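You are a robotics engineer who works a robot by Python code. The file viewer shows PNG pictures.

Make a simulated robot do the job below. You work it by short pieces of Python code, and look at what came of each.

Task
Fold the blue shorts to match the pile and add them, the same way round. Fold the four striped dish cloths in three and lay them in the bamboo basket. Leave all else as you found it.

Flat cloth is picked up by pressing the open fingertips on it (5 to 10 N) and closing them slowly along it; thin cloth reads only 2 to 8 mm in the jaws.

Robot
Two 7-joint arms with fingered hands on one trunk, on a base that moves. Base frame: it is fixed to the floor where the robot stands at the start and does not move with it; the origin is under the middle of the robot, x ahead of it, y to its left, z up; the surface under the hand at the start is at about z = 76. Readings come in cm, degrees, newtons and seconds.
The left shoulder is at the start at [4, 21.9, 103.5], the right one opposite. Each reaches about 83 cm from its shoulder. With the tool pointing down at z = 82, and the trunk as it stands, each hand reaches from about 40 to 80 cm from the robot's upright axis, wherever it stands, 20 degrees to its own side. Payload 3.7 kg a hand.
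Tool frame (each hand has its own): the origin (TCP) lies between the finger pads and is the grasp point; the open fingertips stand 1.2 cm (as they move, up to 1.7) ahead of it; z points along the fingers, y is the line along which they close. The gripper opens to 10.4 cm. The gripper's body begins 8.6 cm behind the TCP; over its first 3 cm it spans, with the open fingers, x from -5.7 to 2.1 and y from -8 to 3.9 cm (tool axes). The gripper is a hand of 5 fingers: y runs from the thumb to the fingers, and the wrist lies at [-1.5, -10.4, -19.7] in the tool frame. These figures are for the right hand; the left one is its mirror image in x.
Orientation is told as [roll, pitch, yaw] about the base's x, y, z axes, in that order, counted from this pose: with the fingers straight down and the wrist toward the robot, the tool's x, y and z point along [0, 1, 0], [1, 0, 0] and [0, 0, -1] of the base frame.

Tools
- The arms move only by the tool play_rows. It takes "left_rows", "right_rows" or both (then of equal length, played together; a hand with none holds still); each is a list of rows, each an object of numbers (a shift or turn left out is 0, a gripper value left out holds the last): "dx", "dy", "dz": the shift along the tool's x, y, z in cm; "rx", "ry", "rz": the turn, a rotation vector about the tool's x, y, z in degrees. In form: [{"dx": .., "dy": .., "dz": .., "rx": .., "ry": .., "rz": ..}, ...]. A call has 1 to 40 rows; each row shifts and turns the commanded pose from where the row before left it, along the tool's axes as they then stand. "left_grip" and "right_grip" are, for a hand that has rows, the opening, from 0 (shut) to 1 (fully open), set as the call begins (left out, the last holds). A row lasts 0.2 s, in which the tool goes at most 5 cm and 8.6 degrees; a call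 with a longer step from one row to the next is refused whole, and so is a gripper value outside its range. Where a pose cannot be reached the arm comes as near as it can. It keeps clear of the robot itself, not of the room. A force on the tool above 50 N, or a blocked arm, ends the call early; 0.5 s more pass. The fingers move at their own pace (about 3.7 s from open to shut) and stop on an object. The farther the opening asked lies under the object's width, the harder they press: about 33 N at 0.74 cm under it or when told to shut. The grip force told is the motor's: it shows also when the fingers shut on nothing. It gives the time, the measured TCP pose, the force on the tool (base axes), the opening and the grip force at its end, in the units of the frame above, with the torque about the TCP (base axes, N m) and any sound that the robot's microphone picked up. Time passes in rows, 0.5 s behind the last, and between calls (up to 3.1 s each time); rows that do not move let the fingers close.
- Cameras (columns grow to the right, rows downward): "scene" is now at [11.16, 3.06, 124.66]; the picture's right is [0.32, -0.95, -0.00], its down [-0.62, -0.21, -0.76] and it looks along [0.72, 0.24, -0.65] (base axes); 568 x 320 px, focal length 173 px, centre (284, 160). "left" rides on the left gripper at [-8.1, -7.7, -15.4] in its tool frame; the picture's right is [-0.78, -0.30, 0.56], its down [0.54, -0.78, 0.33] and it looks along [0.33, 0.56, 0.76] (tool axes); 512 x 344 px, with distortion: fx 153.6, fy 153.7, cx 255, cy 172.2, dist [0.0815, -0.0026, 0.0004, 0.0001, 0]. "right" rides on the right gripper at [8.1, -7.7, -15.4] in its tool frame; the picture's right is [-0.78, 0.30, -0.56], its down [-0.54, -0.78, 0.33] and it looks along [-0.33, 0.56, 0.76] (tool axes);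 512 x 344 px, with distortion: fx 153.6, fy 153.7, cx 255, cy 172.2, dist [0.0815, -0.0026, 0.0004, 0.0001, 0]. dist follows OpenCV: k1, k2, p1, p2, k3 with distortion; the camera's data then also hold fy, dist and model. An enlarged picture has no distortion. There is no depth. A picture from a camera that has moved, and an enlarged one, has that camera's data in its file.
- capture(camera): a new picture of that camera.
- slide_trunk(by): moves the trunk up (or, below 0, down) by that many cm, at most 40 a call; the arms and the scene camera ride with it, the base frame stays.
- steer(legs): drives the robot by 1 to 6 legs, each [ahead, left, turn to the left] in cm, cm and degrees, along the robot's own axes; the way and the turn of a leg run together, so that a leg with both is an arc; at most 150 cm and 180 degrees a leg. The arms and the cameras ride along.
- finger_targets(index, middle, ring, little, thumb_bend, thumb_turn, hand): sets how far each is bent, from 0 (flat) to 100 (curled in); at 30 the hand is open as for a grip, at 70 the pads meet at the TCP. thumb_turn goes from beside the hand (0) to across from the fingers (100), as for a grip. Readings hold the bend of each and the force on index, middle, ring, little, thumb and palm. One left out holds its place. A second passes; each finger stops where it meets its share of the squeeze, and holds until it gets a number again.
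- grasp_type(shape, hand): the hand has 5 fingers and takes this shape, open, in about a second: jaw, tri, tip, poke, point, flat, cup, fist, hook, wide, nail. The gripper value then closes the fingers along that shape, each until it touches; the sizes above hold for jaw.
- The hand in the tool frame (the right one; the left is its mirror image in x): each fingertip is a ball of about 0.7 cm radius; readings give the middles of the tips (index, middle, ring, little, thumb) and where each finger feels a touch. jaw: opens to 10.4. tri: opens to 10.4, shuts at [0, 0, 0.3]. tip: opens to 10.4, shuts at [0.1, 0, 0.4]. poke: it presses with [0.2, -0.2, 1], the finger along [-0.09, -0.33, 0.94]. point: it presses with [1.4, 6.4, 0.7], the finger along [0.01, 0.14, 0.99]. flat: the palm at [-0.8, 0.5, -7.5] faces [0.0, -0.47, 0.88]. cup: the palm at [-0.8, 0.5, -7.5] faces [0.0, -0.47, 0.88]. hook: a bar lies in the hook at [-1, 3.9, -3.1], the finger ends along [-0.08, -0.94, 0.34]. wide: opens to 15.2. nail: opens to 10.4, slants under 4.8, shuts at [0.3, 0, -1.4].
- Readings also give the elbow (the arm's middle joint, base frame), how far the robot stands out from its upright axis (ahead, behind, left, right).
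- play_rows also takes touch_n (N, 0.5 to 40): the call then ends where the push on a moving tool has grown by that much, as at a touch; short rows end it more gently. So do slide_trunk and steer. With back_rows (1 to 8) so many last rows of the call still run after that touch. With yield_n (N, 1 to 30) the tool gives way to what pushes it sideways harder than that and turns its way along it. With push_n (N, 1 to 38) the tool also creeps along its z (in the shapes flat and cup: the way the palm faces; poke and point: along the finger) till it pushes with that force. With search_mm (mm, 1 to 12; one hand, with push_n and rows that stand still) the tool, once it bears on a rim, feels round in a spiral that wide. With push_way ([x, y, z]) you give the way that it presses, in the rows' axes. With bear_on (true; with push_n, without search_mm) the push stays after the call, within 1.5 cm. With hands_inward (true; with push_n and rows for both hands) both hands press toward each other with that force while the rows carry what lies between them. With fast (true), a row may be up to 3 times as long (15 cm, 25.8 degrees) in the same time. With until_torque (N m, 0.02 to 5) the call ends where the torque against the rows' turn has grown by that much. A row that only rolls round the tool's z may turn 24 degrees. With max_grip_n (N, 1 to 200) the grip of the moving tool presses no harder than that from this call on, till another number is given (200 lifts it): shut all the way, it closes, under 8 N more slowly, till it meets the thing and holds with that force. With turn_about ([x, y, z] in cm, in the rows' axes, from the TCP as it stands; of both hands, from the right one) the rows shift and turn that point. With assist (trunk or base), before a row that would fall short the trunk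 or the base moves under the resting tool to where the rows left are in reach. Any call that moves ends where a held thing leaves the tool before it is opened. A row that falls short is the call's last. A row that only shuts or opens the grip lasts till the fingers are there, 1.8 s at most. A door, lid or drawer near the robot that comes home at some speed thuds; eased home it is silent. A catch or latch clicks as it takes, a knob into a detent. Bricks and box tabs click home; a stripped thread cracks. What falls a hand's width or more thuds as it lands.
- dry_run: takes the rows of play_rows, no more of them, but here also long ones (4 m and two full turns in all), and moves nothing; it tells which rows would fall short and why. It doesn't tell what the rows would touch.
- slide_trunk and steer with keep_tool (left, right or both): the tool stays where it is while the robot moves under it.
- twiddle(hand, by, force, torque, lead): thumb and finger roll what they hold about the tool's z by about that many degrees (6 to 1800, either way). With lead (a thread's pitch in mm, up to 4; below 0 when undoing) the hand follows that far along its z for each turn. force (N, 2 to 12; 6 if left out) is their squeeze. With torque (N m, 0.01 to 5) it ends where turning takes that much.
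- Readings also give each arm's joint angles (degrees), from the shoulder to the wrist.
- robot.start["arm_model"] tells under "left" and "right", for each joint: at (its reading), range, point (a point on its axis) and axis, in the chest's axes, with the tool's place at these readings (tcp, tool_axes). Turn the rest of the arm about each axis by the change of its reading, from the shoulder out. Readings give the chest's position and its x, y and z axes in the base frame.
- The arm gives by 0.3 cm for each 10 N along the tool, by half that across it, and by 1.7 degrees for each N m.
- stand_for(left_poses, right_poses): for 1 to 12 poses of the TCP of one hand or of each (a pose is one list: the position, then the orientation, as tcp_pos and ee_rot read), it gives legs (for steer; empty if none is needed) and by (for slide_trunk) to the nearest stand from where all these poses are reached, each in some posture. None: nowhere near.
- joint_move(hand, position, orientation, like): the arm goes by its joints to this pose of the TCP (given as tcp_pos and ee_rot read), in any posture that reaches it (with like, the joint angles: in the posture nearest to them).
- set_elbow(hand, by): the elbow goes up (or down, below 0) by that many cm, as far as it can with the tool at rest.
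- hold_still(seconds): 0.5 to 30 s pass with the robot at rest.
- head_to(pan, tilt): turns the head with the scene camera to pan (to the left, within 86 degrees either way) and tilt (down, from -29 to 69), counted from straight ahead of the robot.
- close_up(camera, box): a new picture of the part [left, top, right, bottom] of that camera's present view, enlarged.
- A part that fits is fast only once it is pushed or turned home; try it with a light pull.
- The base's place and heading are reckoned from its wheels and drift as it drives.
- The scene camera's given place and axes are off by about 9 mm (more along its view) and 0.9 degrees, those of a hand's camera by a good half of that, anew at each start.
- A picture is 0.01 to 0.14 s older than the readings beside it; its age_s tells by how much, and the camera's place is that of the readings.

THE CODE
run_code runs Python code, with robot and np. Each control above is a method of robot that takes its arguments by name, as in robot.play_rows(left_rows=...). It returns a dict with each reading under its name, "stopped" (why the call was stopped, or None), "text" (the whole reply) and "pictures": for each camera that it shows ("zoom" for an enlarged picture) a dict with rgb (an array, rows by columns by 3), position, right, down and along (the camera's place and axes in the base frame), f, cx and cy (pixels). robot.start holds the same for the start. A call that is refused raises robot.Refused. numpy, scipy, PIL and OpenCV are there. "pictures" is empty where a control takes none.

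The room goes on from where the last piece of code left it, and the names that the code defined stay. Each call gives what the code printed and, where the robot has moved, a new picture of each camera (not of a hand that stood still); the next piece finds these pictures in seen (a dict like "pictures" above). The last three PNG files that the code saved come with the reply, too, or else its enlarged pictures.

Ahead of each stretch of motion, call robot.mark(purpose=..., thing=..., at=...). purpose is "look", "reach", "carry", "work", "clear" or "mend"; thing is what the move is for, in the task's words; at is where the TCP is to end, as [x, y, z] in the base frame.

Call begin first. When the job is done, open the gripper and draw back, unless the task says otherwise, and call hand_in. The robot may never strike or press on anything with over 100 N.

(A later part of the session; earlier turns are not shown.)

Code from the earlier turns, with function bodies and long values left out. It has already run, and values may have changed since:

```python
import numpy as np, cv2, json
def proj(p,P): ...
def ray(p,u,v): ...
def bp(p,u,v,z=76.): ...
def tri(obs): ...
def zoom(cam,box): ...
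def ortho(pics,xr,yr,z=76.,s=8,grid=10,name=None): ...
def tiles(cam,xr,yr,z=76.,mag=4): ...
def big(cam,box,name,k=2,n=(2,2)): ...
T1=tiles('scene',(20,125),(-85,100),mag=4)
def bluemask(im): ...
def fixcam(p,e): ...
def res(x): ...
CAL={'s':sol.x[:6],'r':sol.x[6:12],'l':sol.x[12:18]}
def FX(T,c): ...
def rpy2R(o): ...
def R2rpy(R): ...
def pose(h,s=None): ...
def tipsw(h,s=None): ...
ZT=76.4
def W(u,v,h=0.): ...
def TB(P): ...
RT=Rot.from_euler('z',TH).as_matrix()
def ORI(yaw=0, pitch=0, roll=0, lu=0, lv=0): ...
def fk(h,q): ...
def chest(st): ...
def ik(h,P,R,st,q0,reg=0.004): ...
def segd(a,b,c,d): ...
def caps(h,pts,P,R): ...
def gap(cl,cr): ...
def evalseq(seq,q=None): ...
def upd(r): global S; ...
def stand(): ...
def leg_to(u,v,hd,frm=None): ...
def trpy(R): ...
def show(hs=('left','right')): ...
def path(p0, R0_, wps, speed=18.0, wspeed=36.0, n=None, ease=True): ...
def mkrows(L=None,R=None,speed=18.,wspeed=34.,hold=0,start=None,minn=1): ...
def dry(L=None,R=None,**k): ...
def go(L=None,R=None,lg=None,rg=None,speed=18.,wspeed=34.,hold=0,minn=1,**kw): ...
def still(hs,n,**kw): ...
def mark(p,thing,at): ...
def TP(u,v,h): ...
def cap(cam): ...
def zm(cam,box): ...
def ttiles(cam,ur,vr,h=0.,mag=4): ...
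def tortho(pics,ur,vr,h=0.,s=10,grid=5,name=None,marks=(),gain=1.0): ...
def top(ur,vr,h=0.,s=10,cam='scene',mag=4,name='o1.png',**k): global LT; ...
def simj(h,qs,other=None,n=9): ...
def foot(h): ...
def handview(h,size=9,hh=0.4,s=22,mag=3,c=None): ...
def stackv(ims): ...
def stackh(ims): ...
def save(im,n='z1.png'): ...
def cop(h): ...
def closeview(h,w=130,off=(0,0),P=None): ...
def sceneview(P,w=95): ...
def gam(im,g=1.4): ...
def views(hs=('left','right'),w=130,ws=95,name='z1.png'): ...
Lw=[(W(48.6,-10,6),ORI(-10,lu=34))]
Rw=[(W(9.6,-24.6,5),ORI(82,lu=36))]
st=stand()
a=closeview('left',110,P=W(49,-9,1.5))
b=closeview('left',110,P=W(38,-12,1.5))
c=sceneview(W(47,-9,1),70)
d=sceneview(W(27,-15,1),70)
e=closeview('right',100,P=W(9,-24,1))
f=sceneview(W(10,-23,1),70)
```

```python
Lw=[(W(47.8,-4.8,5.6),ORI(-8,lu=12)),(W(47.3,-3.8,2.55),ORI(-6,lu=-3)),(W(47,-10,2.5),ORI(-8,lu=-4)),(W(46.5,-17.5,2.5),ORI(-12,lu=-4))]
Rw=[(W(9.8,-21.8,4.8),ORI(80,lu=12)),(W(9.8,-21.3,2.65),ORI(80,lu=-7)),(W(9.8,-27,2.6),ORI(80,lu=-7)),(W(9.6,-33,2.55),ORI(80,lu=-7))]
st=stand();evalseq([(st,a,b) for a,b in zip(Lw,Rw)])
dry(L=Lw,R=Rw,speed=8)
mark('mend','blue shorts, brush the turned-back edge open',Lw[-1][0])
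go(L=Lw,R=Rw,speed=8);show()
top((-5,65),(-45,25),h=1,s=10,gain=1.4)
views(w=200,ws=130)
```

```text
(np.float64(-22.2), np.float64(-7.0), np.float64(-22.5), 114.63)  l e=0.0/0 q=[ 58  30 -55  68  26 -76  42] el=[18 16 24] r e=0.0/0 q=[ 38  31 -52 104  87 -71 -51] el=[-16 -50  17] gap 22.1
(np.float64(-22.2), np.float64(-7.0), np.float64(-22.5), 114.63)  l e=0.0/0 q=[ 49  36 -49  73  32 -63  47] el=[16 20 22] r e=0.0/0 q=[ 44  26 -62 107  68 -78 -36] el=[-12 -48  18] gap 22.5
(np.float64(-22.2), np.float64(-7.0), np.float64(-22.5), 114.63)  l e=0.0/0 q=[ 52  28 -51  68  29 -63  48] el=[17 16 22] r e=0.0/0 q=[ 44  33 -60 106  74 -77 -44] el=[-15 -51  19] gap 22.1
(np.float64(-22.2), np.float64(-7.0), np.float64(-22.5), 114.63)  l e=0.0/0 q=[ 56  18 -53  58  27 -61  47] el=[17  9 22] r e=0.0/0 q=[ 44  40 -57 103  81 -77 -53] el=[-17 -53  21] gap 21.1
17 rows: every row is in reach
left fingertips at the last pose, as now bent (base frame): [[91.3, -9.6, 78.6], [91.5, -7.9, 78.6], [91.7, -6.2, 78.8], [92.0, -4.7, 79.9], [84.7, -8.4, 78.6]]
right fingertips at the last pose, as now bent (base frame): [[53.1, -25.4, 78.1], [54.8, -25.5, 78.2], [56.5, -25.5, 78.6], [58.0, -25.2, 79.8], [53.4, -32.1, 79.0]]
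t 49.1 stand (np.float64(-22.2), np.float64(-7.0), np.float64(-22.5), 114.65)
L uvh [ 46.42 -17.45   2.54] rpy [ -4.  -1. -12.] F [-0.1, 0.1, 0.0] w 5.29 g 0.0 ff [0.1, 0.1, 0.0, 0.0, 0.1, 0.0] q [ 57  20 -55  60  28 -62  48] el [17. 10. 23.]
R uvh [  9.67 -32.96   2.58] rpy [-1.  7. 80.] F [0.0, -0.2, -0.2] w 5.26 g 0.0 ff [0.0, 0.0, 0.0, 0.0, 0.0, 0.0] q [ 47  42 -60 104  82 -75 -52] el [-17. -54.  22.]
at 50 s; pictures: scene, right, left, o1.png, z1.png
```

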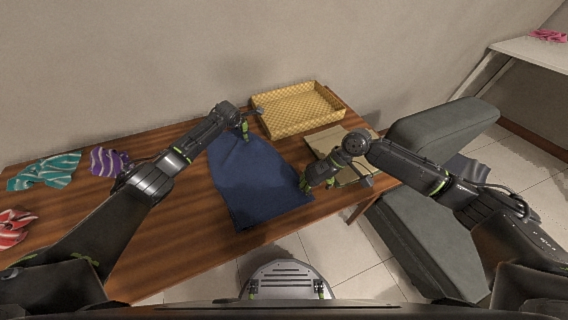

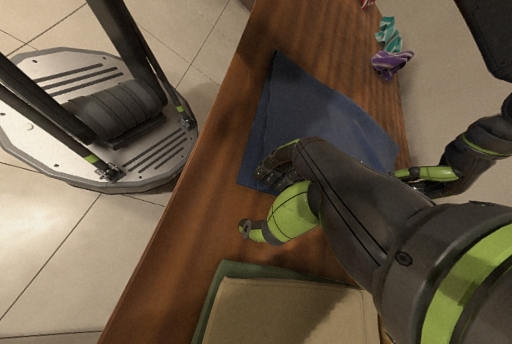

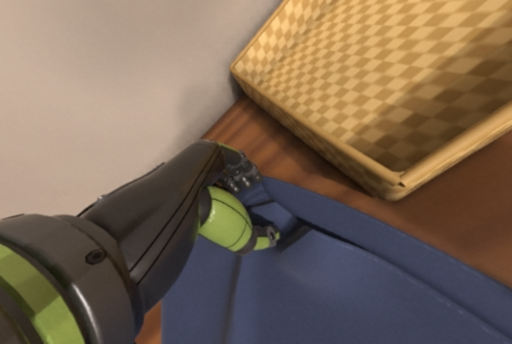

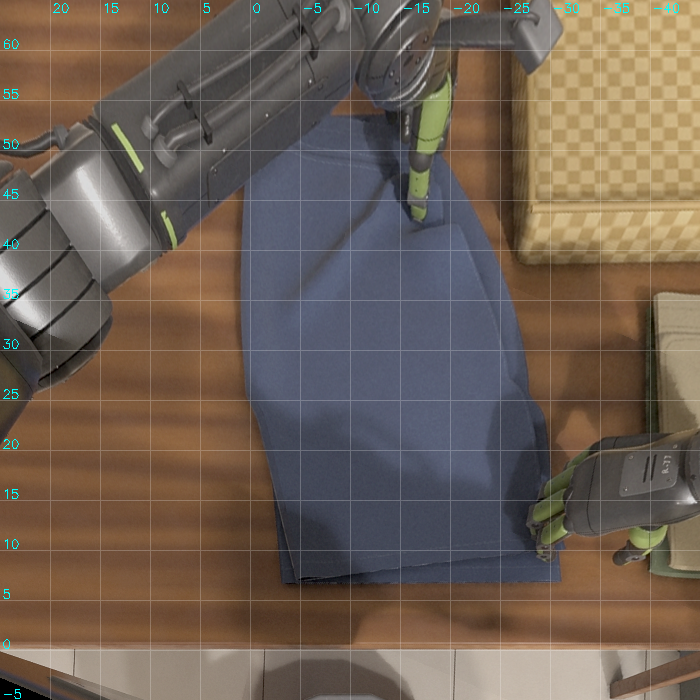

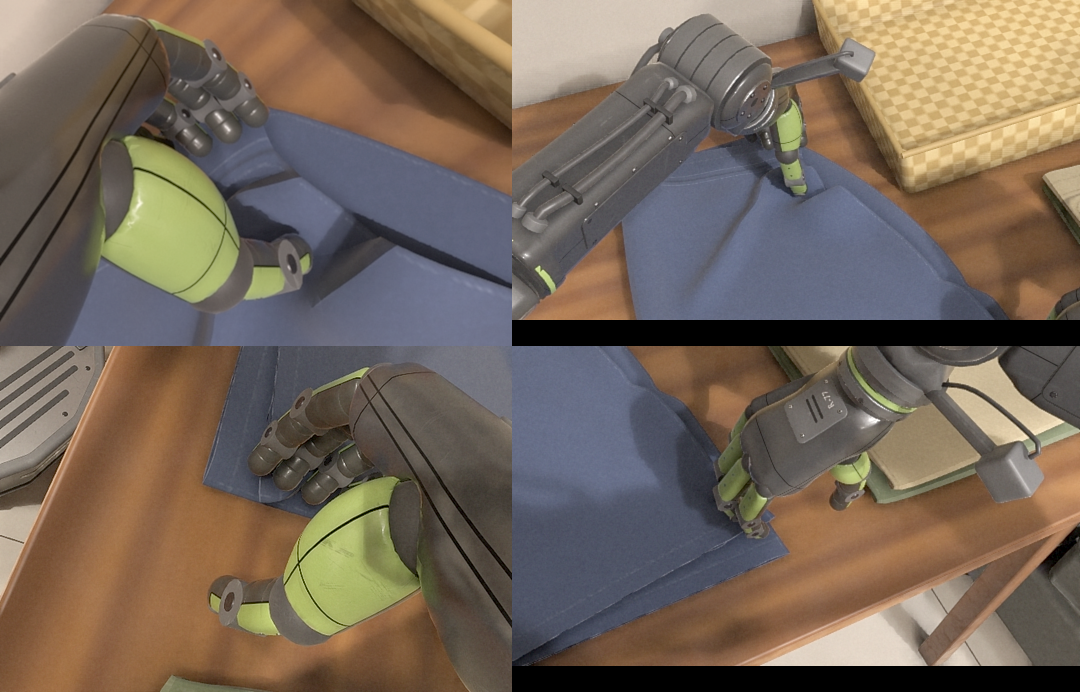

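```python
mark('clear','blue shorts',W(33,-3,20))
Lw=[(W(46,-19,5.5),ORI(-12)),(W(41,-10,14),ORI(-22)),(W(33,8,20),ORI(-35))]
Rw=[(W(9.8,-34,6),ORI(78)),(W(13,-35,13),ORI(45)),(W(19,-34,20),ORI(5))]
go(L=Lw,R=Rw);show()
top((-5,65),(-45,25),h=1,s=12,gain=1.5,mag=5)
p=cap('scene')
a=tortho([p],(-70,40),(-130,-10),h=-ZT,s=5,grid=10,gain=1.5);b=tortho([T1[0] and fixcam(T1[0],CAL['s'])],(-70,40),(-130,-10),h=-ZT,s=5,grid=10,gain=1.5)
save(stackh([a,b]))
```

```text
t 53.5 stand (np.float64(-22.2), np.float64(-7.0), np.float64(-22.5), 114.64)
L uvh [33.09  8.1  19.85] rpy [  0.   0. -35.] F [-0.1, 0.1, 0.1] w 5.29 g 0.1 ff [0.0, 0.1, 0.1, 0.0, 0.1, 0.0] q [ 43  79 -35 117  73 -67  22] el [ 7. 38. 34.]
R uvh [ 19.03 -33.83  19.99] rpy [-0.  0.  5.] F [-0.4, 0.2, -0.3] w 5.26 g 0.1 ff [0.0, 0.0, 0.1, 0.0, 0.1, 0.0] q [ 63  36 -53 115  54 -87  37] el [-11. -54.  27.]
at 54 s; pictures: scene, right, left, o1.png, z1.png
```

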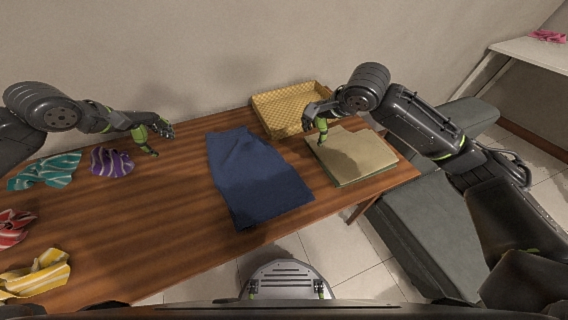

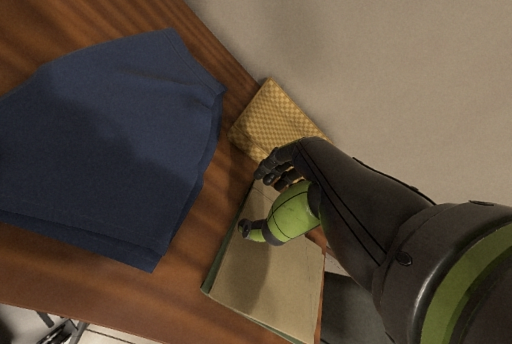

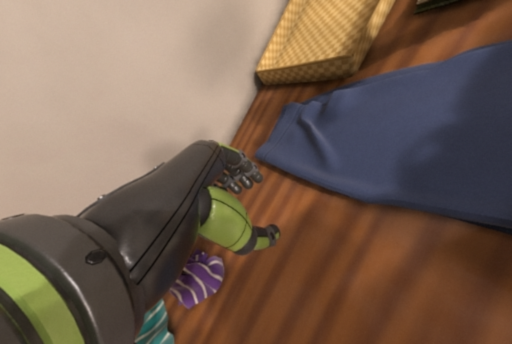

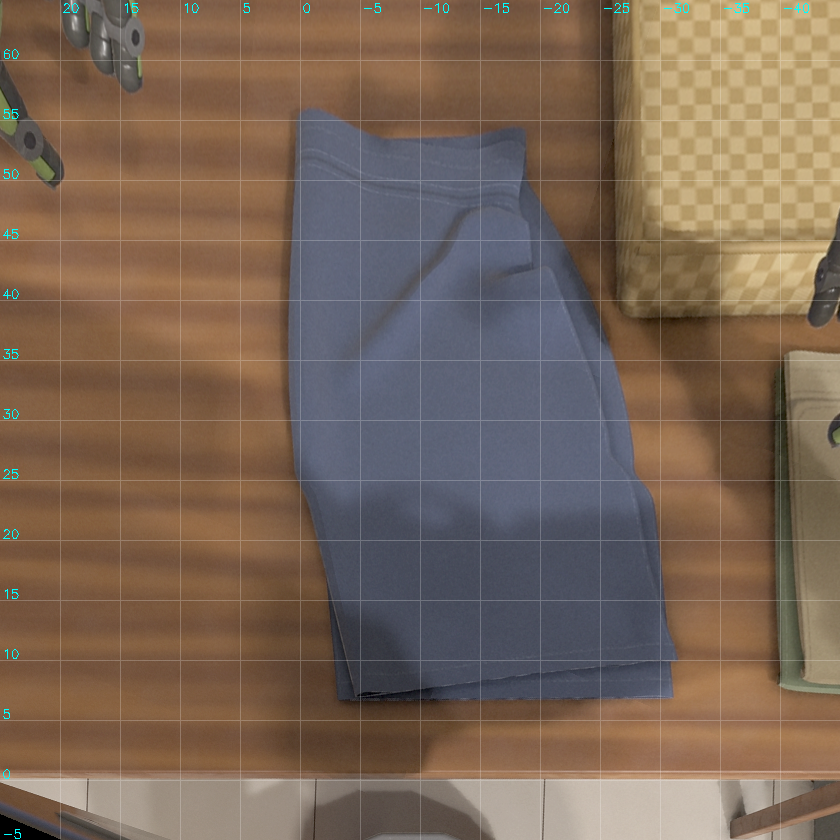

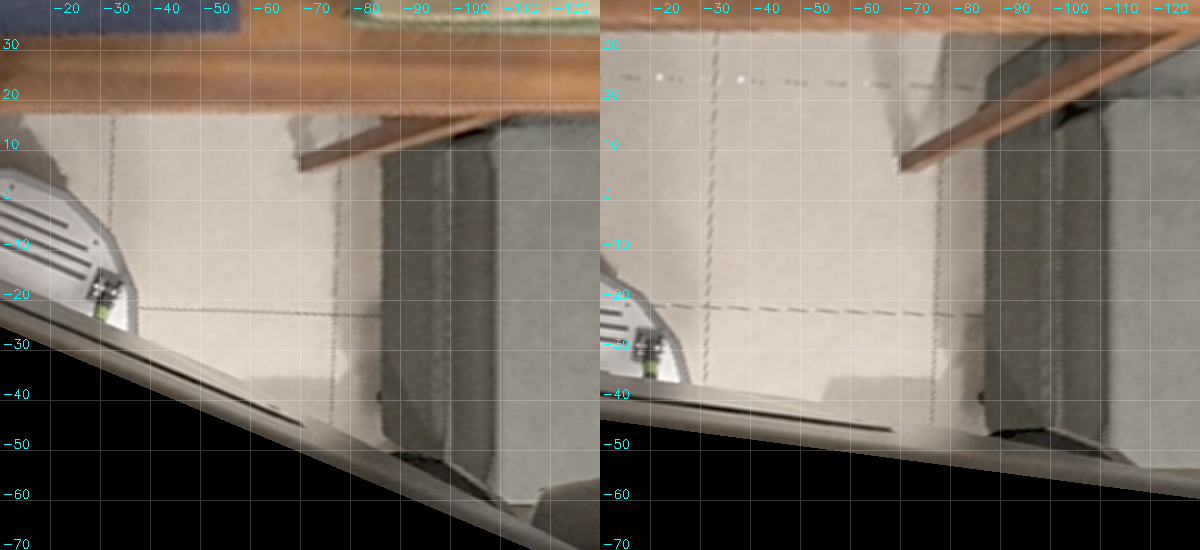

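```python
Lw=[(W(45,-7,11),ORI(-25)),(W(50.2,-14.3,4.5),ORI(-20)),(W(50.3,-14.4,2.0),ORI(-20))]
Rw=[(W(15.5,-29,10),ORI(35)),(W(14,-26.8,4.5),ORI(50)),(W(14,-26.6,2.0),ORI(50))]
dry(L=Lw,R=Rw,speed=14)
mark('mend','blue shorts, smooth out the pleat',Lw[-1][0])
go(L=Lw,R=Rw,speed=14,lg=0.1,rg=0.1);show()
still(('left','right'),3,push_n=2);show()
pl,Rl=pose('left');pr,Rr=pose('right')
def dW(u=0,v=0,h=0): return RT@np.array([u,v,h],float)
go(L=[(pl+dW(2.0,-0.6),Rl)],R=[(pr+dW(-3.3,0.3),Rr)],speed=3,push_n=2);show()
top((-5,65),(-45,25),h=1,s=12,gain=1.5,mag=5)
views(w=200,ws=130)
```

```text
14 rows: every row is in reach
left fingertips at the last pose, as now bent (base frame): [[94.6, -6.7, 78.3], [95.0, -5.0, 78.4], [95.5, -3.4, 78.7], [96.0, -2.0, 79.9], [88.2, -4.6, 78.3]]
right fingertips at the last pose, as now bent (base frame): [[58.3, -18.9, 77.9], [59.8, -19.7, 77.9], [61.2, -20.6, 78.4], [62.6, -21.3, 79.6], [55.2, -24.8, 78.0]]
t 57.3 stand (np.float64(-22.2), np.float64(-7.0), np.float64(-22.5), 114.58)
L uvh [ 50.32 -14.63   2.28] rpy [ -0.  -0. -20.] F [-0.1, 0.1, 0.4] w 0.87 g 0.1 ff [0.0, 0.0, 0.1, 0.1, 0.0, 0.1] q [ 60  18 -52  48  35 -55  28] el [18.  9. 24.]
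R uvh [ 13.98 -26.74   1.96] rpy [-0.  0. 50.] F [-0.4, 0.3, -0.1] w 1.2 g 0.2 ff [0.1, 0.1, 0.1, 0.0, 0.0, 0.0] q [ 45  37 -64 108  64 -59 -14] el [-16. -53.  20.]
t 58.4 stand (np.float64(-22.2), np.float64(-7.0), np.float64(-22.5), 114.58)
L uvh [ 50.31 -14.63   1.99] rpy [ -0.  -0. -20.] F [0.1, 0.1, 0.6] w 0.87 g 0.1 ff [0.0, 0.0, 0.1, 0.0, 0.1, 0.0] q [ 60  18 -52  47  35 -54  28] el [18.  9. 24.]
R uvh [ 14.01 -26.75   1.72] rpy [ 0.  0. 50.] F [-0.3, 0.3, 0.1] w 1.2 g 0.1 ff [0.0, 0.0, 0.0, 0.0, 0.1, 0.0] q [ 45  37 -65 107  64 -59 -14] el [-16. -52.  20.]
t 60.3 stand (np.float64(-22.2), np.float64(-7.0), np.float64(-22.5), 114.58)
L uvh [ 52.35 -15.19   1.71] rpy [ -0.  -0. -20.] F [-0.9, 0.1, 1.0] w 1.09 g 0.0 ff [0.0, 0.0, 0.0, 0.1, 0.0, 0.0] q [ 64  13 -51  33  37 -49  21] el [18.  6. 26.]
R uvh [ 10.83 -26.4    1.58] rpy [ 0. -0. 50.] F [2.2, 0.5, 2.5] w 0.95 g 0.0 ff [0.1, 0.0, 0.0, 0.0, 0.0, 0.0] q [ 42  41 -65 114  60 -58 -10] el [-18. -53.  20.]
at 60 s; pictures: scene, right, left, o1.png, z1.png
```

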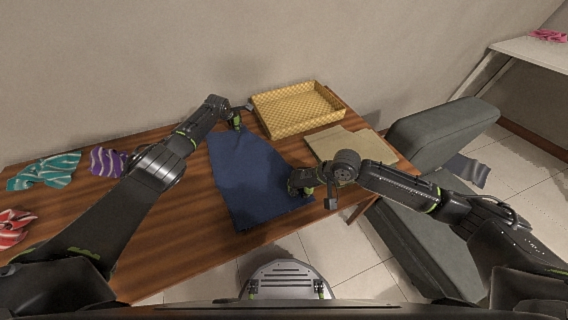

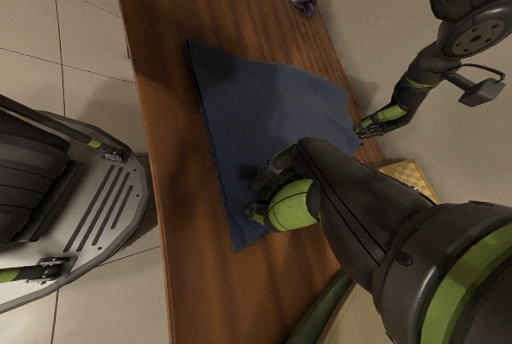

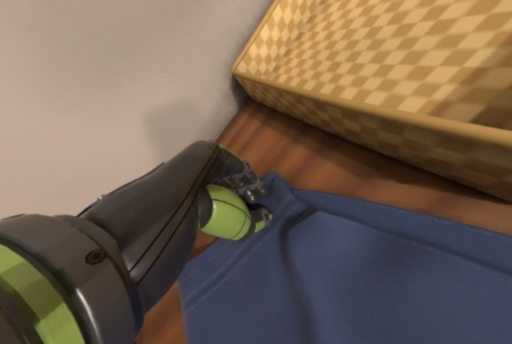

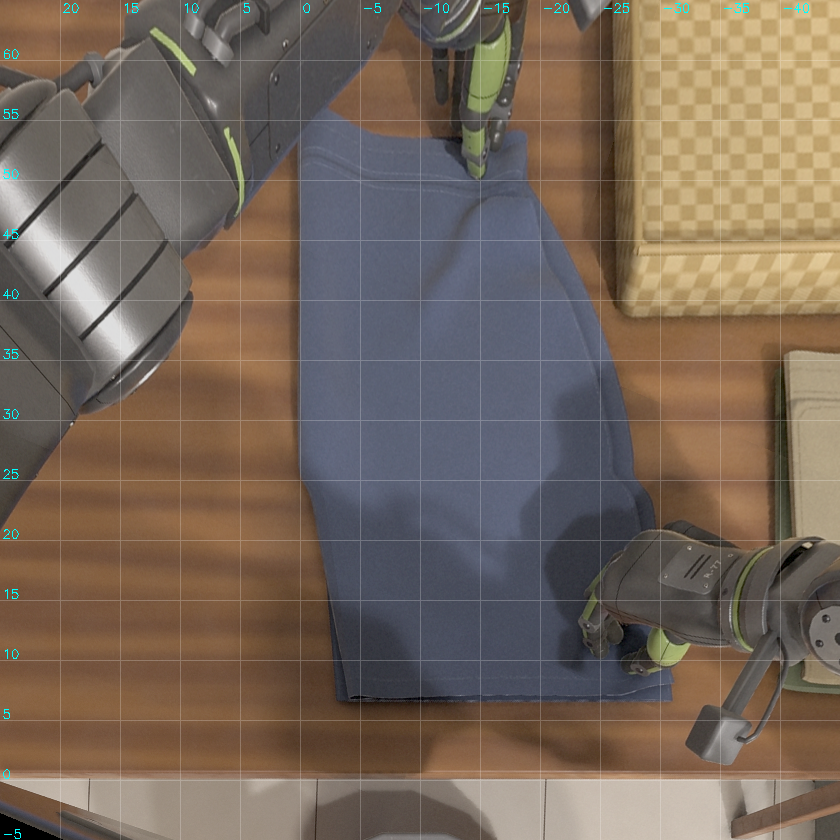

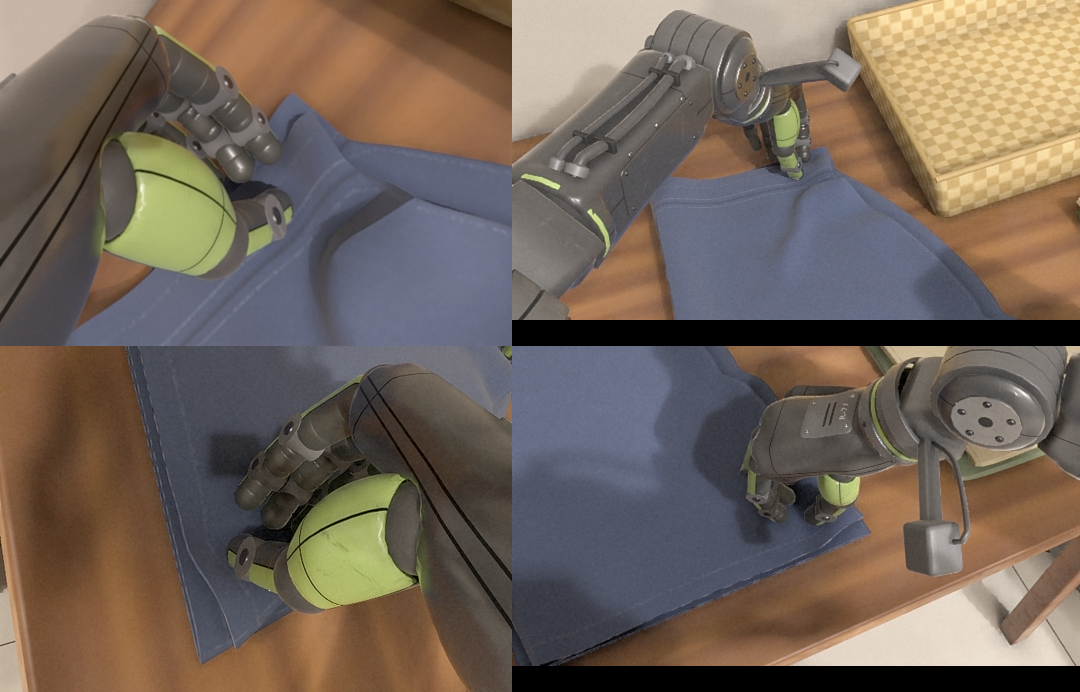

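```python
mark('reach','blue shorts, cross-fold line',W(28.7,-13,5))
go(L=[(W(52,-15,5),ORI(-20)),(W(47,-16,9),ORI(-22))],R=[(W(11,-26.5,5),ORI(50)),(W(24,-32,10),ORI(20))],lg=0.62,rg=0.62)
r=upd(robot.steer(legs=[leg_to(-35,-3,-10)]));show()
top((-5,65),(-75,15),h=1,s=10,gain=1.5,mag=4)
st=stand()
GL=lambda h:(W(28.7,-3.4,h),ORI(-12,-0.5,-8));GR=lambda h:(W(28.7,-22.6,h),ORI(12,0.5,8))
evalseq([(st,GL(1.6),GR(1.6)),(st,GL(31),GR(31))])
dry(L=[GL(4.5)],R=[GR(4.5)])
```

```text
t 64.5 stand (np.float64(-35.2), np.float64(-2.8), np.float64(-10.3), 114.61)
L uvh [34.34  2.64  8.95] rpy [  0.  -0. -10.] F [0.0, 0.0, 0.2] w 6.47 g 0.0 ff [0.1, 0.1, 0.0, 0.0, 0.0, 0.0] q [ 60  22 -50  66  34 -69  33] el [ 1. 24. 25.]
R uvh [ 15.06 -17.84   9.74] rpy [ 0.  0. 32.] F [0.0, 0.1, -0.2] w 6.5 g 0.0 ff [0.0, 0.0, 0.0, 0.0, 0.0, 0.1] q [ 54  30 -57  99  52 -70  14] el [-14. -44.  23.]
(np.float64(-35.2), np.float64(-2.8), np.float64(-10.3), 114.61)  l e=0.0/0 q=[ 50  20 -51  71  31 -60  40] el=[-2 23 20] r e=0.0/0 q=[ 59  12 -54  46  55 -51   4] el=[ -9 -35  23] gap 4.5
(np.float64(-35.2), np.float64(-2.8), np.float64(-10.3), 114.61)  l e=0.0/0 q=[ 79  20 -47  76  48 -91  40] el=[ 4 22 34] r e=0.0/0 q=[ 86  14 -50  53  63 -81  12] el=[ -6 -37  38] gap 4.5
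5 rows: every row is in reach
left fingertips at the last pose, as now bent (base frame): [[72.5, 2.1, 80.6], [72.7, 3.8, 80.4], [72.9, 5.5, 80.6], [73.3, 7.1, 81.6], [64.7, 3.4, 80.6]]
right fingertips at the last pose, as now bent (base frame): [[74.6, -14.1, 80.6], [75.2, -15.7, 80.4], [75.8, -17.3, 80.4], [76.5, -18.7, 81.6], [67.3, -17.3, 80.7]]
at 65 s; pictures: scene, right, left, o1.png
```

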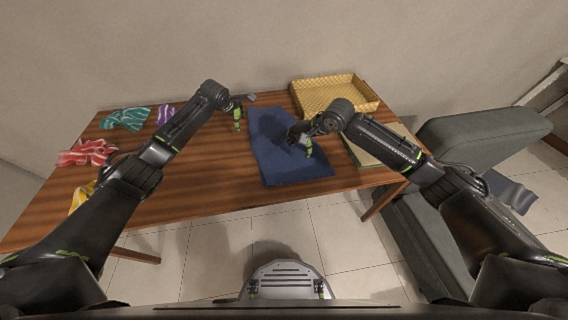

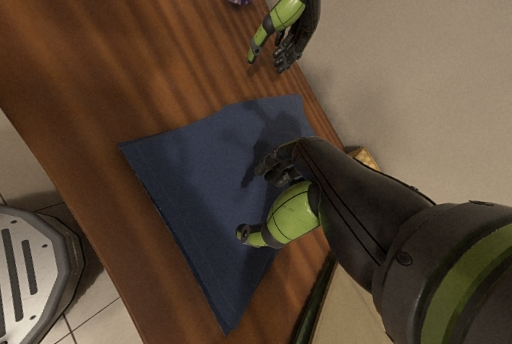

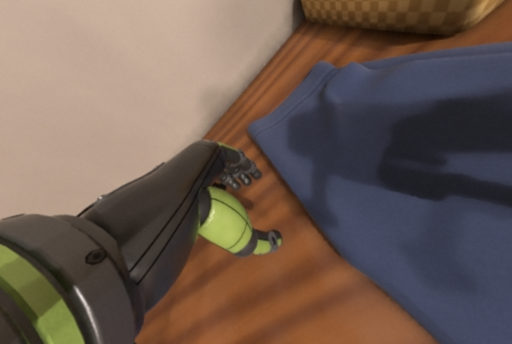

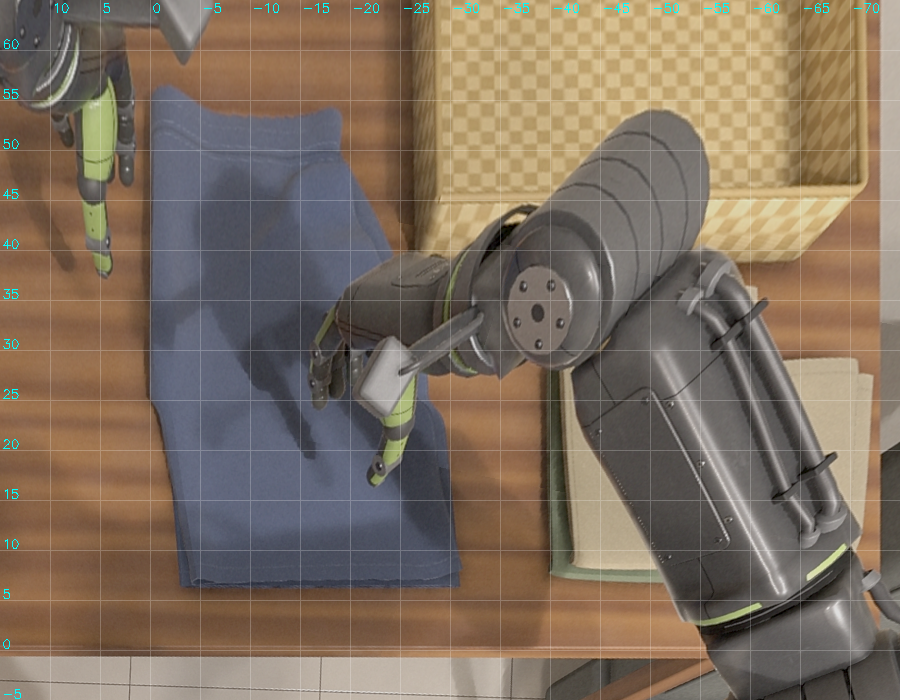

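```python
GL=lambda h:(W(28.4,-3.7,h),ORI(-12,0,-7));GR=lambda h:(W(28.4,-22.6,h),ORI(12,0.5,7))
mark('reach','blue shorts, cross-fold line',GR(1.6)[0])
go(L=[GL(6),GL(2.6)],R=[GR(6),GR(2.6)],speed=14)
go(L=[GL(1.2)],R=[GR(1.2)],speed=3,touch_n=3);show()
still(('left','right'),5,push_n=8);show();print(cop('left'),cop('right'))
save(stackv([handview('left'),handview('right')]))
```

```text
STOPPED: stopped in row 3 (right hand): the force on the tool changed by as much as was asked; the commanded pose now lies on the row's line, as far along as the tool got
left off target by 0.5 cm 0 deg
right off target by 0.7 cm 0 deg
t 67.8 stand (np.float64(-35.2), np.float64(-2.8), np.float64(-10.4), 114.59)
L uvh [28.43 -3.66  1.74] rpy [ -7.   0. -12.] F [-0.3, 0.3, 0.7] w 6.47 g 0.0 ff [0.0, 0.1, 0.1, 0.1, 0.0, 0.1] q [ 49  20 -51  73  29 -63  41] el [-2. 23. 19.]
R uvh [ 28.54 -22.59   1.92] rpy [ 7.  0. 12.] F [-0.3, 0.6, 1.6] w 6.44 g 0.0 ff [0.0, 0.0, 0.0, 0.0, 0.0, 0.0] q [ 58  13 -53  52  51 -53   7] el [ -9. -36.  23.]
t 69.3 stand (np.float64(-35.2), np.float64(-2.8), np.float64(-10.4), 114.59)
L uvh [28.48 -3.74  1.4 ] rpy [ -7.  -1. -12.] F [-1.3, 1.7, 7.5] w 6.47 g 0.1 ff [0.0, 0.0, 0.0, 0.1, 0.0, 0.0] q [ 49  20 -51  72  28 -62  41] el [-2. 23. 19.]
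R uvh [ 28.49 -22.57   1.78] rpy [ 7. -0. 12.] F [0.3, 0.0, 7.4] w 6.44 g 0.2 ff [0.0, 0.0, 0.1, 0.0, 0.1, 0.0] q [ 58  13 -53  52  51 -52   7] el [-10. -36.  23.]
[1.5 2.4] [-3.3  4. ]
at 70 s; pictures: scene, right, left, z1.png
```

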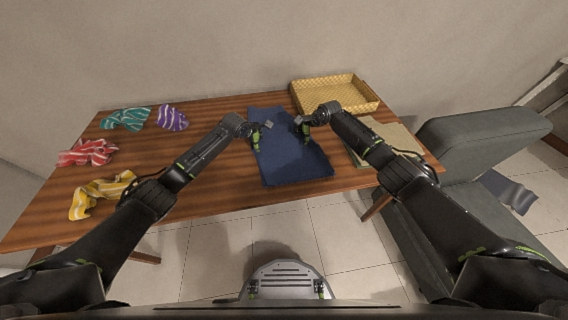

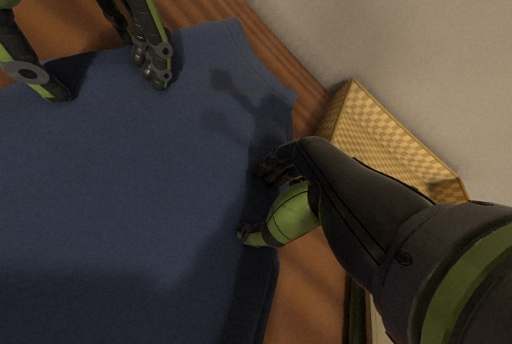

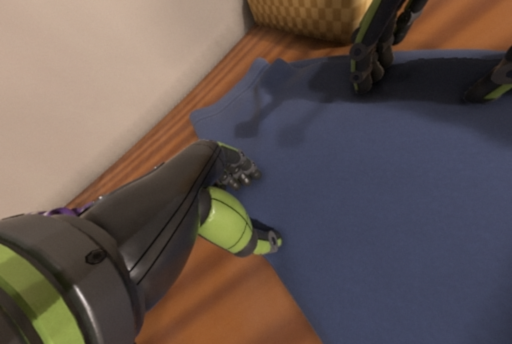

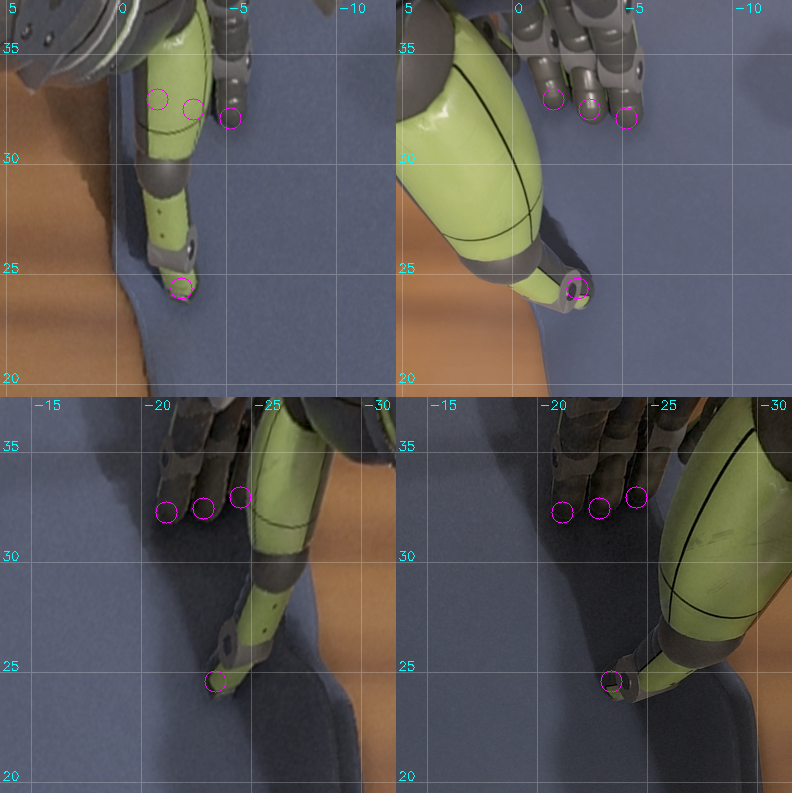

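```python
mark('work','blue shorts, pinch at the cross-fold line',pose('right')[0])
go(L=[(pose('left')[0],ORI(-12,-1.5,-6))],R=[(pose('right')[0]+dW(h=-0.15),ORI(13,-1.5,3))],push_n=8,hold=3,minn=2);show();print(cop('left'),cop('right'))
still(('left','right'),14,push_n=8,left_grip=0,right_grip=0);show()
views(w=150,ws=95)
```

```text
t 71.0 stand (np.float64(-35.2), np.float64(-2.8), np.float64(-10.4), 114.59)
L uvh [28.45 -3.76  1.4 ] rpy [ -6.  -1. -12.] F [-1.7, 1.1, 7.3] w 6.44 g 0.0 ff [0.0, 0.0, 0.0, 0.0, 0.0, 0.1] q [ 48  20 -51  73  27 -62  42] el [-2. 23. 19.]
R uvh [ 28.47 -22.56   1.71] rpy [ 3. -1. 13.] F [0.0, -0.2, 8.1] w 6.44 g 0.0 ff [0.0, 0.0, 0.0, 0.0, 0.1, 0.1] q [ 57  14 -54  54  47 -52   8] el [-10. -36.  22.]
[1.2 1.5] [-2.2  2.3]
t 77.0 stand (np.float64(-35.2), np.float64(-2.8), np.float64(-10.4), 114.59)
L uvh [28.41 -3.97  1.57] rpy [ -6.  -1. -12.] F [0.3, -0.9, 8.4] w 0.0 g 32.8 ff [0.0, 0.1, 0.1, 0.0, 0.0, 0.0] q [ 49  20 -51  73  28 -62  42] el [-2. 23. 19.]
R uvh [ 28.45 -22.52   1.71] rpy [ 3. -1. 13.] F [-1.7, 1.0, 8.1] w 0.14 g 33.5 ff [0.0, 0.0, 0.1, 0.1, 0.0, 0.0] q [ 58  13 -54  53  48 -52   8] el [-10. -36.  23.]
at 77 s; pictures: scene, right, left, z1.png
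```

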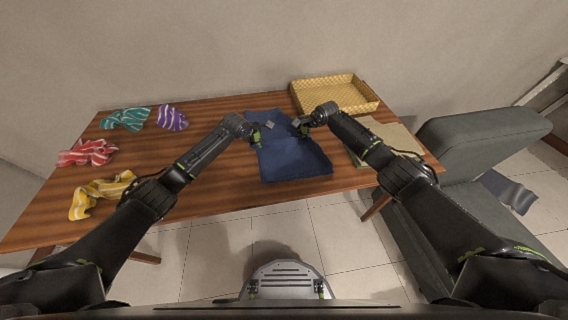

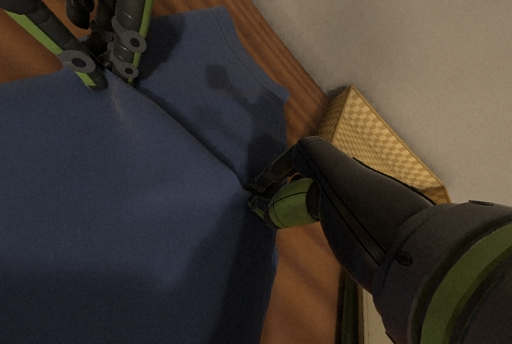

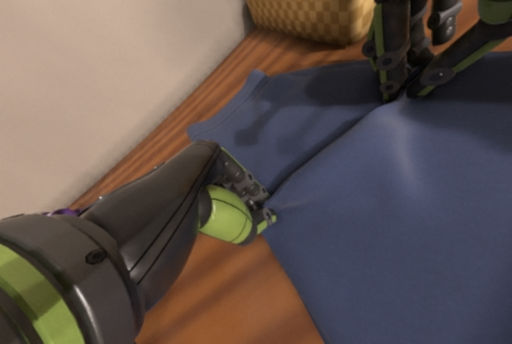

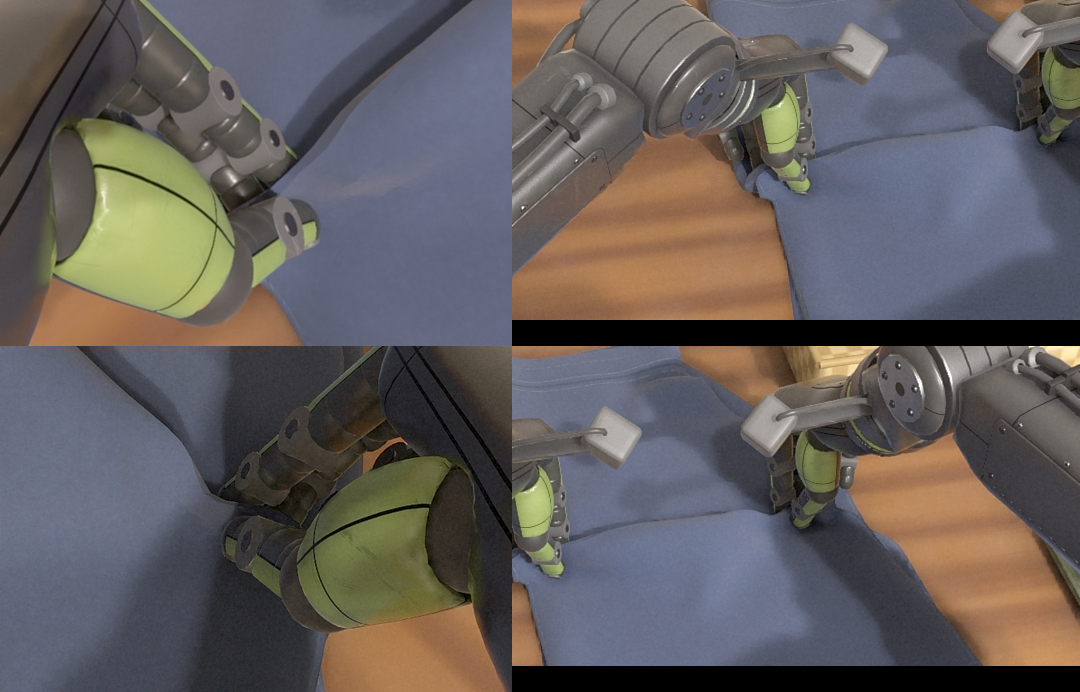

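```python
mark('carry','blue shorts',W(28.4,-22.6,31))
go(L=[(W(28.4,-3.7,10.5),ORI(-8,0,-3))],R=[(W(28.4,-22.8,10.5),ORI(8,0,2))],speed=8);show()
top((-5,65),(-45,15),h=1,s=11,gain=1.5,mag=5)
views(w=260,ws=110)
```

```text
left off target by 0.6 cm 1 deg
right off target by 0.5 cm 0 deg
t 79.5 stand (np.float64(-35.2), np.float64(-2.8), np.float64(-10.4), 114.6)
L uvh [28.47 -3.5   9.91] rpy [-3.  0. -8.] F [0.2, -1.5, -0.7] w 0.0 g 33.1 ff [0.0, 0.0, 0.1, 0.0, 0.1, 0.0] q [ 56  19 -49  80  28 -79  44] el [-0. 22. 22.]
R uvh [ 28.37 -22.8   10.  ] rpy [2. 0. 8.] F [-0.4, 2.0, -0.7] w 0.14 g 33.2 ff [0.1, 0.1, 0.0, 0.0, 0.0, 0.0] q [ 63  16 -53  64  44 -66  19] el [ -9. -37.  25.]
at 80 s; pictures: scene, right, left, o1.png, z1.png
```

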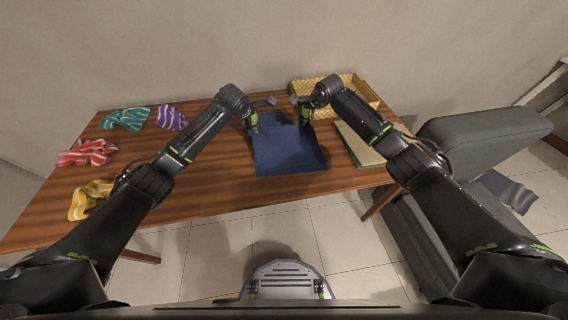

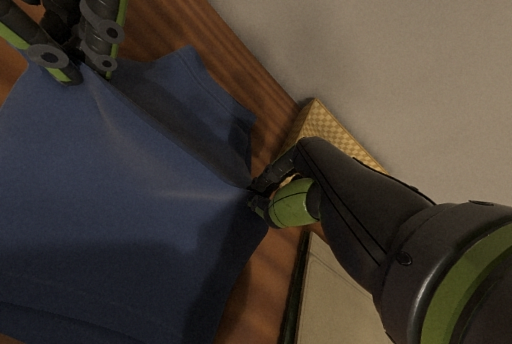

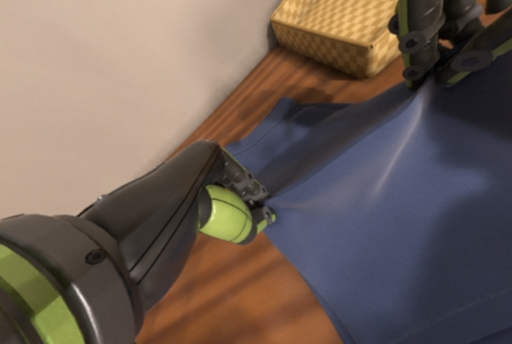

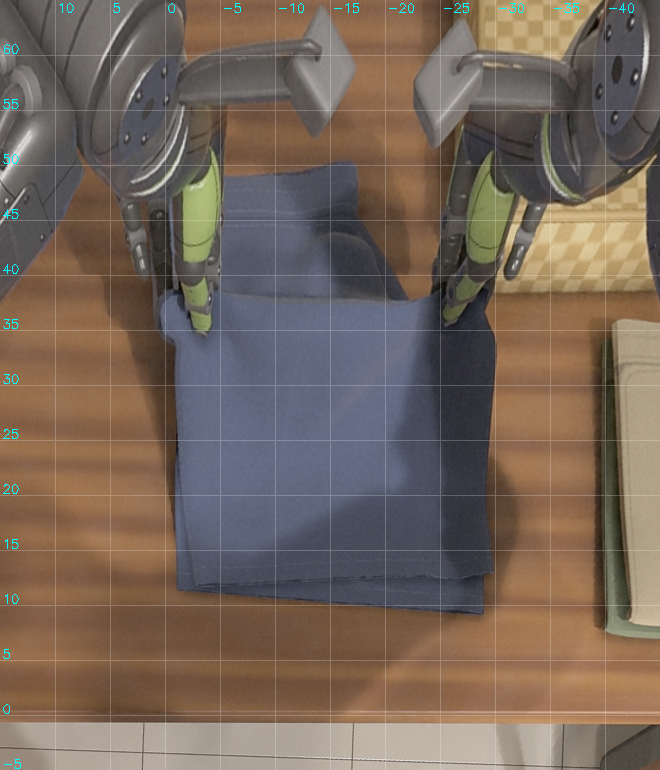

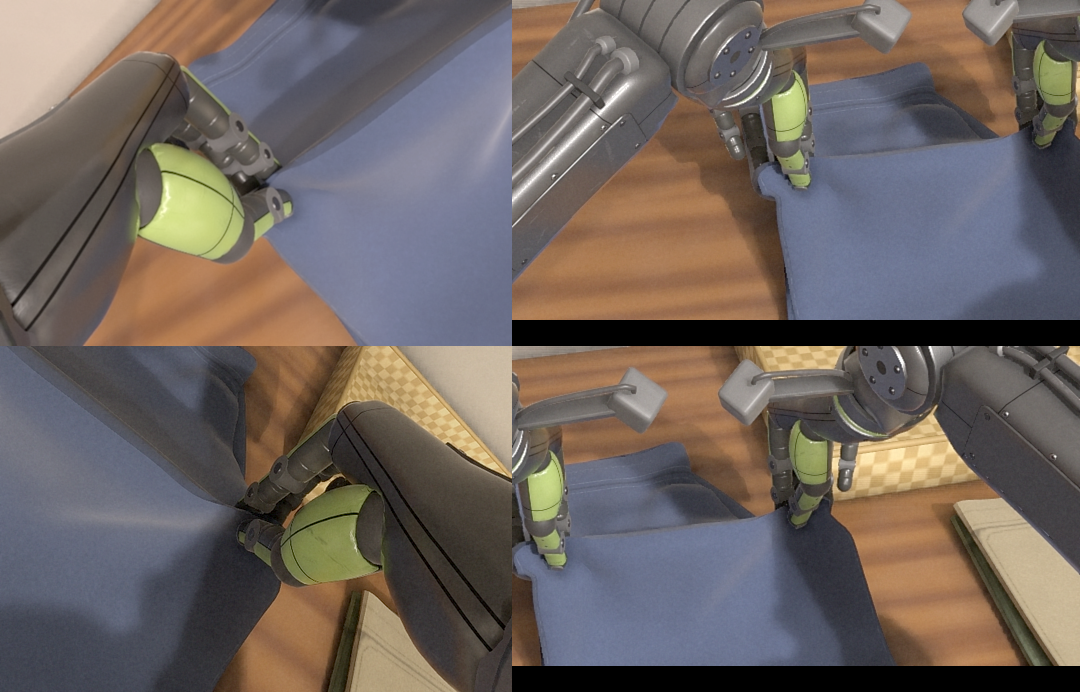

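```python
go(L=[(W(28.4,-3.8,18),ORI(-8,0,-3))],R=[(W(28.4,-22.7,18),ORI(8,0,2))],speed=8);show()
top((-5,65),(-45,15),h=1,s=11,gain=1.5,mag=5)
save(gam(stackh([closeview('right',330,off=(-20,0))['rgb'],sceneview(W(26,-14,8),130)['rgb']]),1.7))
```

```text
t 81.1 stand (np.float64(-35.2), np.float64(-2.8), np.float64(-10.3), 114.63)
L uvh [28.41 -3.76 18.01] rpy [-3.  0. -8.] F [0.0, -0.3, -1.2] w 0.0 g 33.0 ff [0.1, 0.0, 0.1, 0.0, 0.0, 0.1] q [ 64  19 -47  82  32 -88  44] el [ 2. 22. 26.]
R uvh [ 28.4 -22.7  18. ] rpy [2. 0. 8.] F [-0.3, 0.7, -1.1] w 0.11 g 32.8 ff [0.0, 0.1, 0.0, 0.0, 0.0, 0.0] q [ 70  16 -50  67  46 -75  19] el [ -7. -38.  29.]
at 82 s; pictures: scene, right, left, o1.png, z1.png
```

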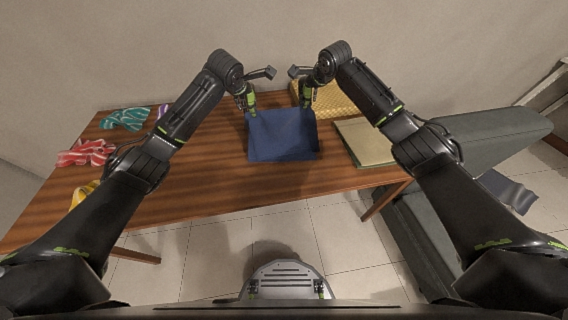

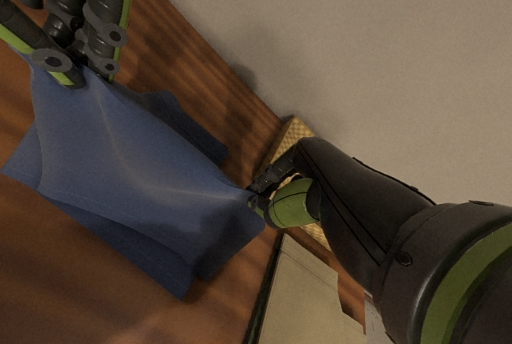

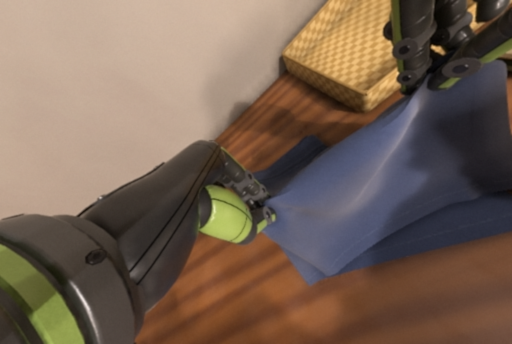

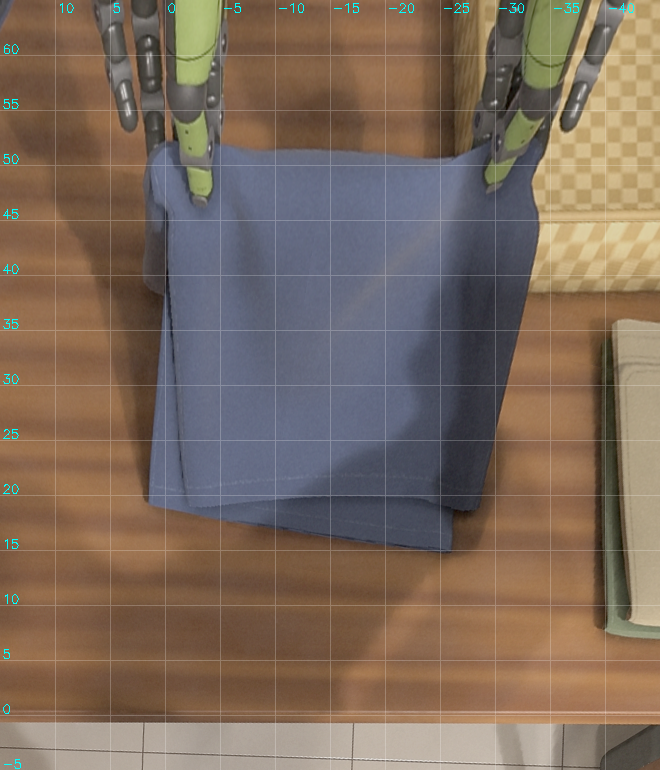

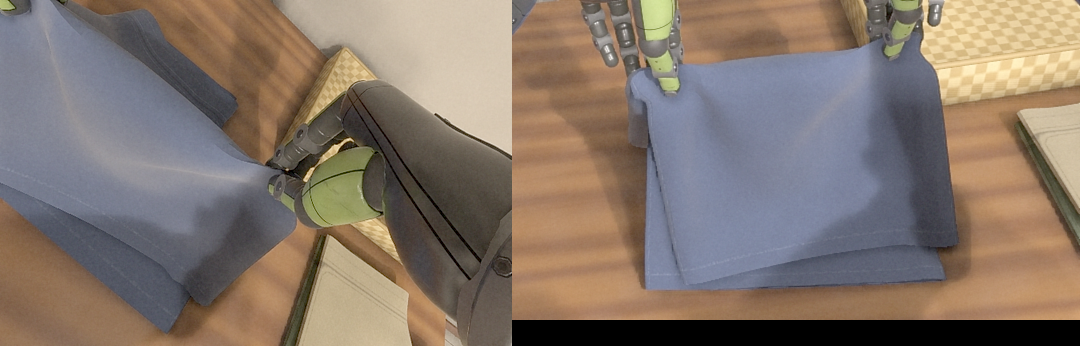

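```python
mark('mend','blue shorts, take the lower half into the right grip too',W(28.4,-21,9))
go(L=[(W(28.4,-3.8,17),ORI(-8,0,0))],R=[(W(28.4,-22.0,12.3),ORI(4,0,18))],speed=7);show()
top((-5,65),(-45,15),h=1,s=11,gain=1.5,mag=5)
save(gam(stackv([stackh([closeview('right',330,off=(-20,0))['rgb'],sceneview(W(26,-14,8),130)['rgb']]),closeview('left',300,P=W(28,-15,8))['rgb']]),1.7))
```

```text
t 83.1 stand (np.float64(-35.2), np.float64(-2.8), np.float64(-10.3), 114.59)
L uvh [28.44 -3.79 16.99] rpy [ 0. -0. -8.] F [0.1, -0.2, -1.3] w 0.0 g 33.0 ff [0.0, 0.1, 0.0, 0.0, 0.0, 0.0] q [ 64  18 -49  82  30 -88  44] el [ 2. 21. 26.]
R uvh [ 28.46 -22.01  12.31] rpy [18. -0.  4.] F [-0.4, 2.0, -0.5] w 0.11 g 33.2 ff [0.0, 0.0, 0.0, 0.0, 0.0, 0.0] q [ 61  17 -46  63  54 -64  21] el [ -9. -38.  25.]
at 83 s; pictures: scene, right, left, o1.png, z1.png
```

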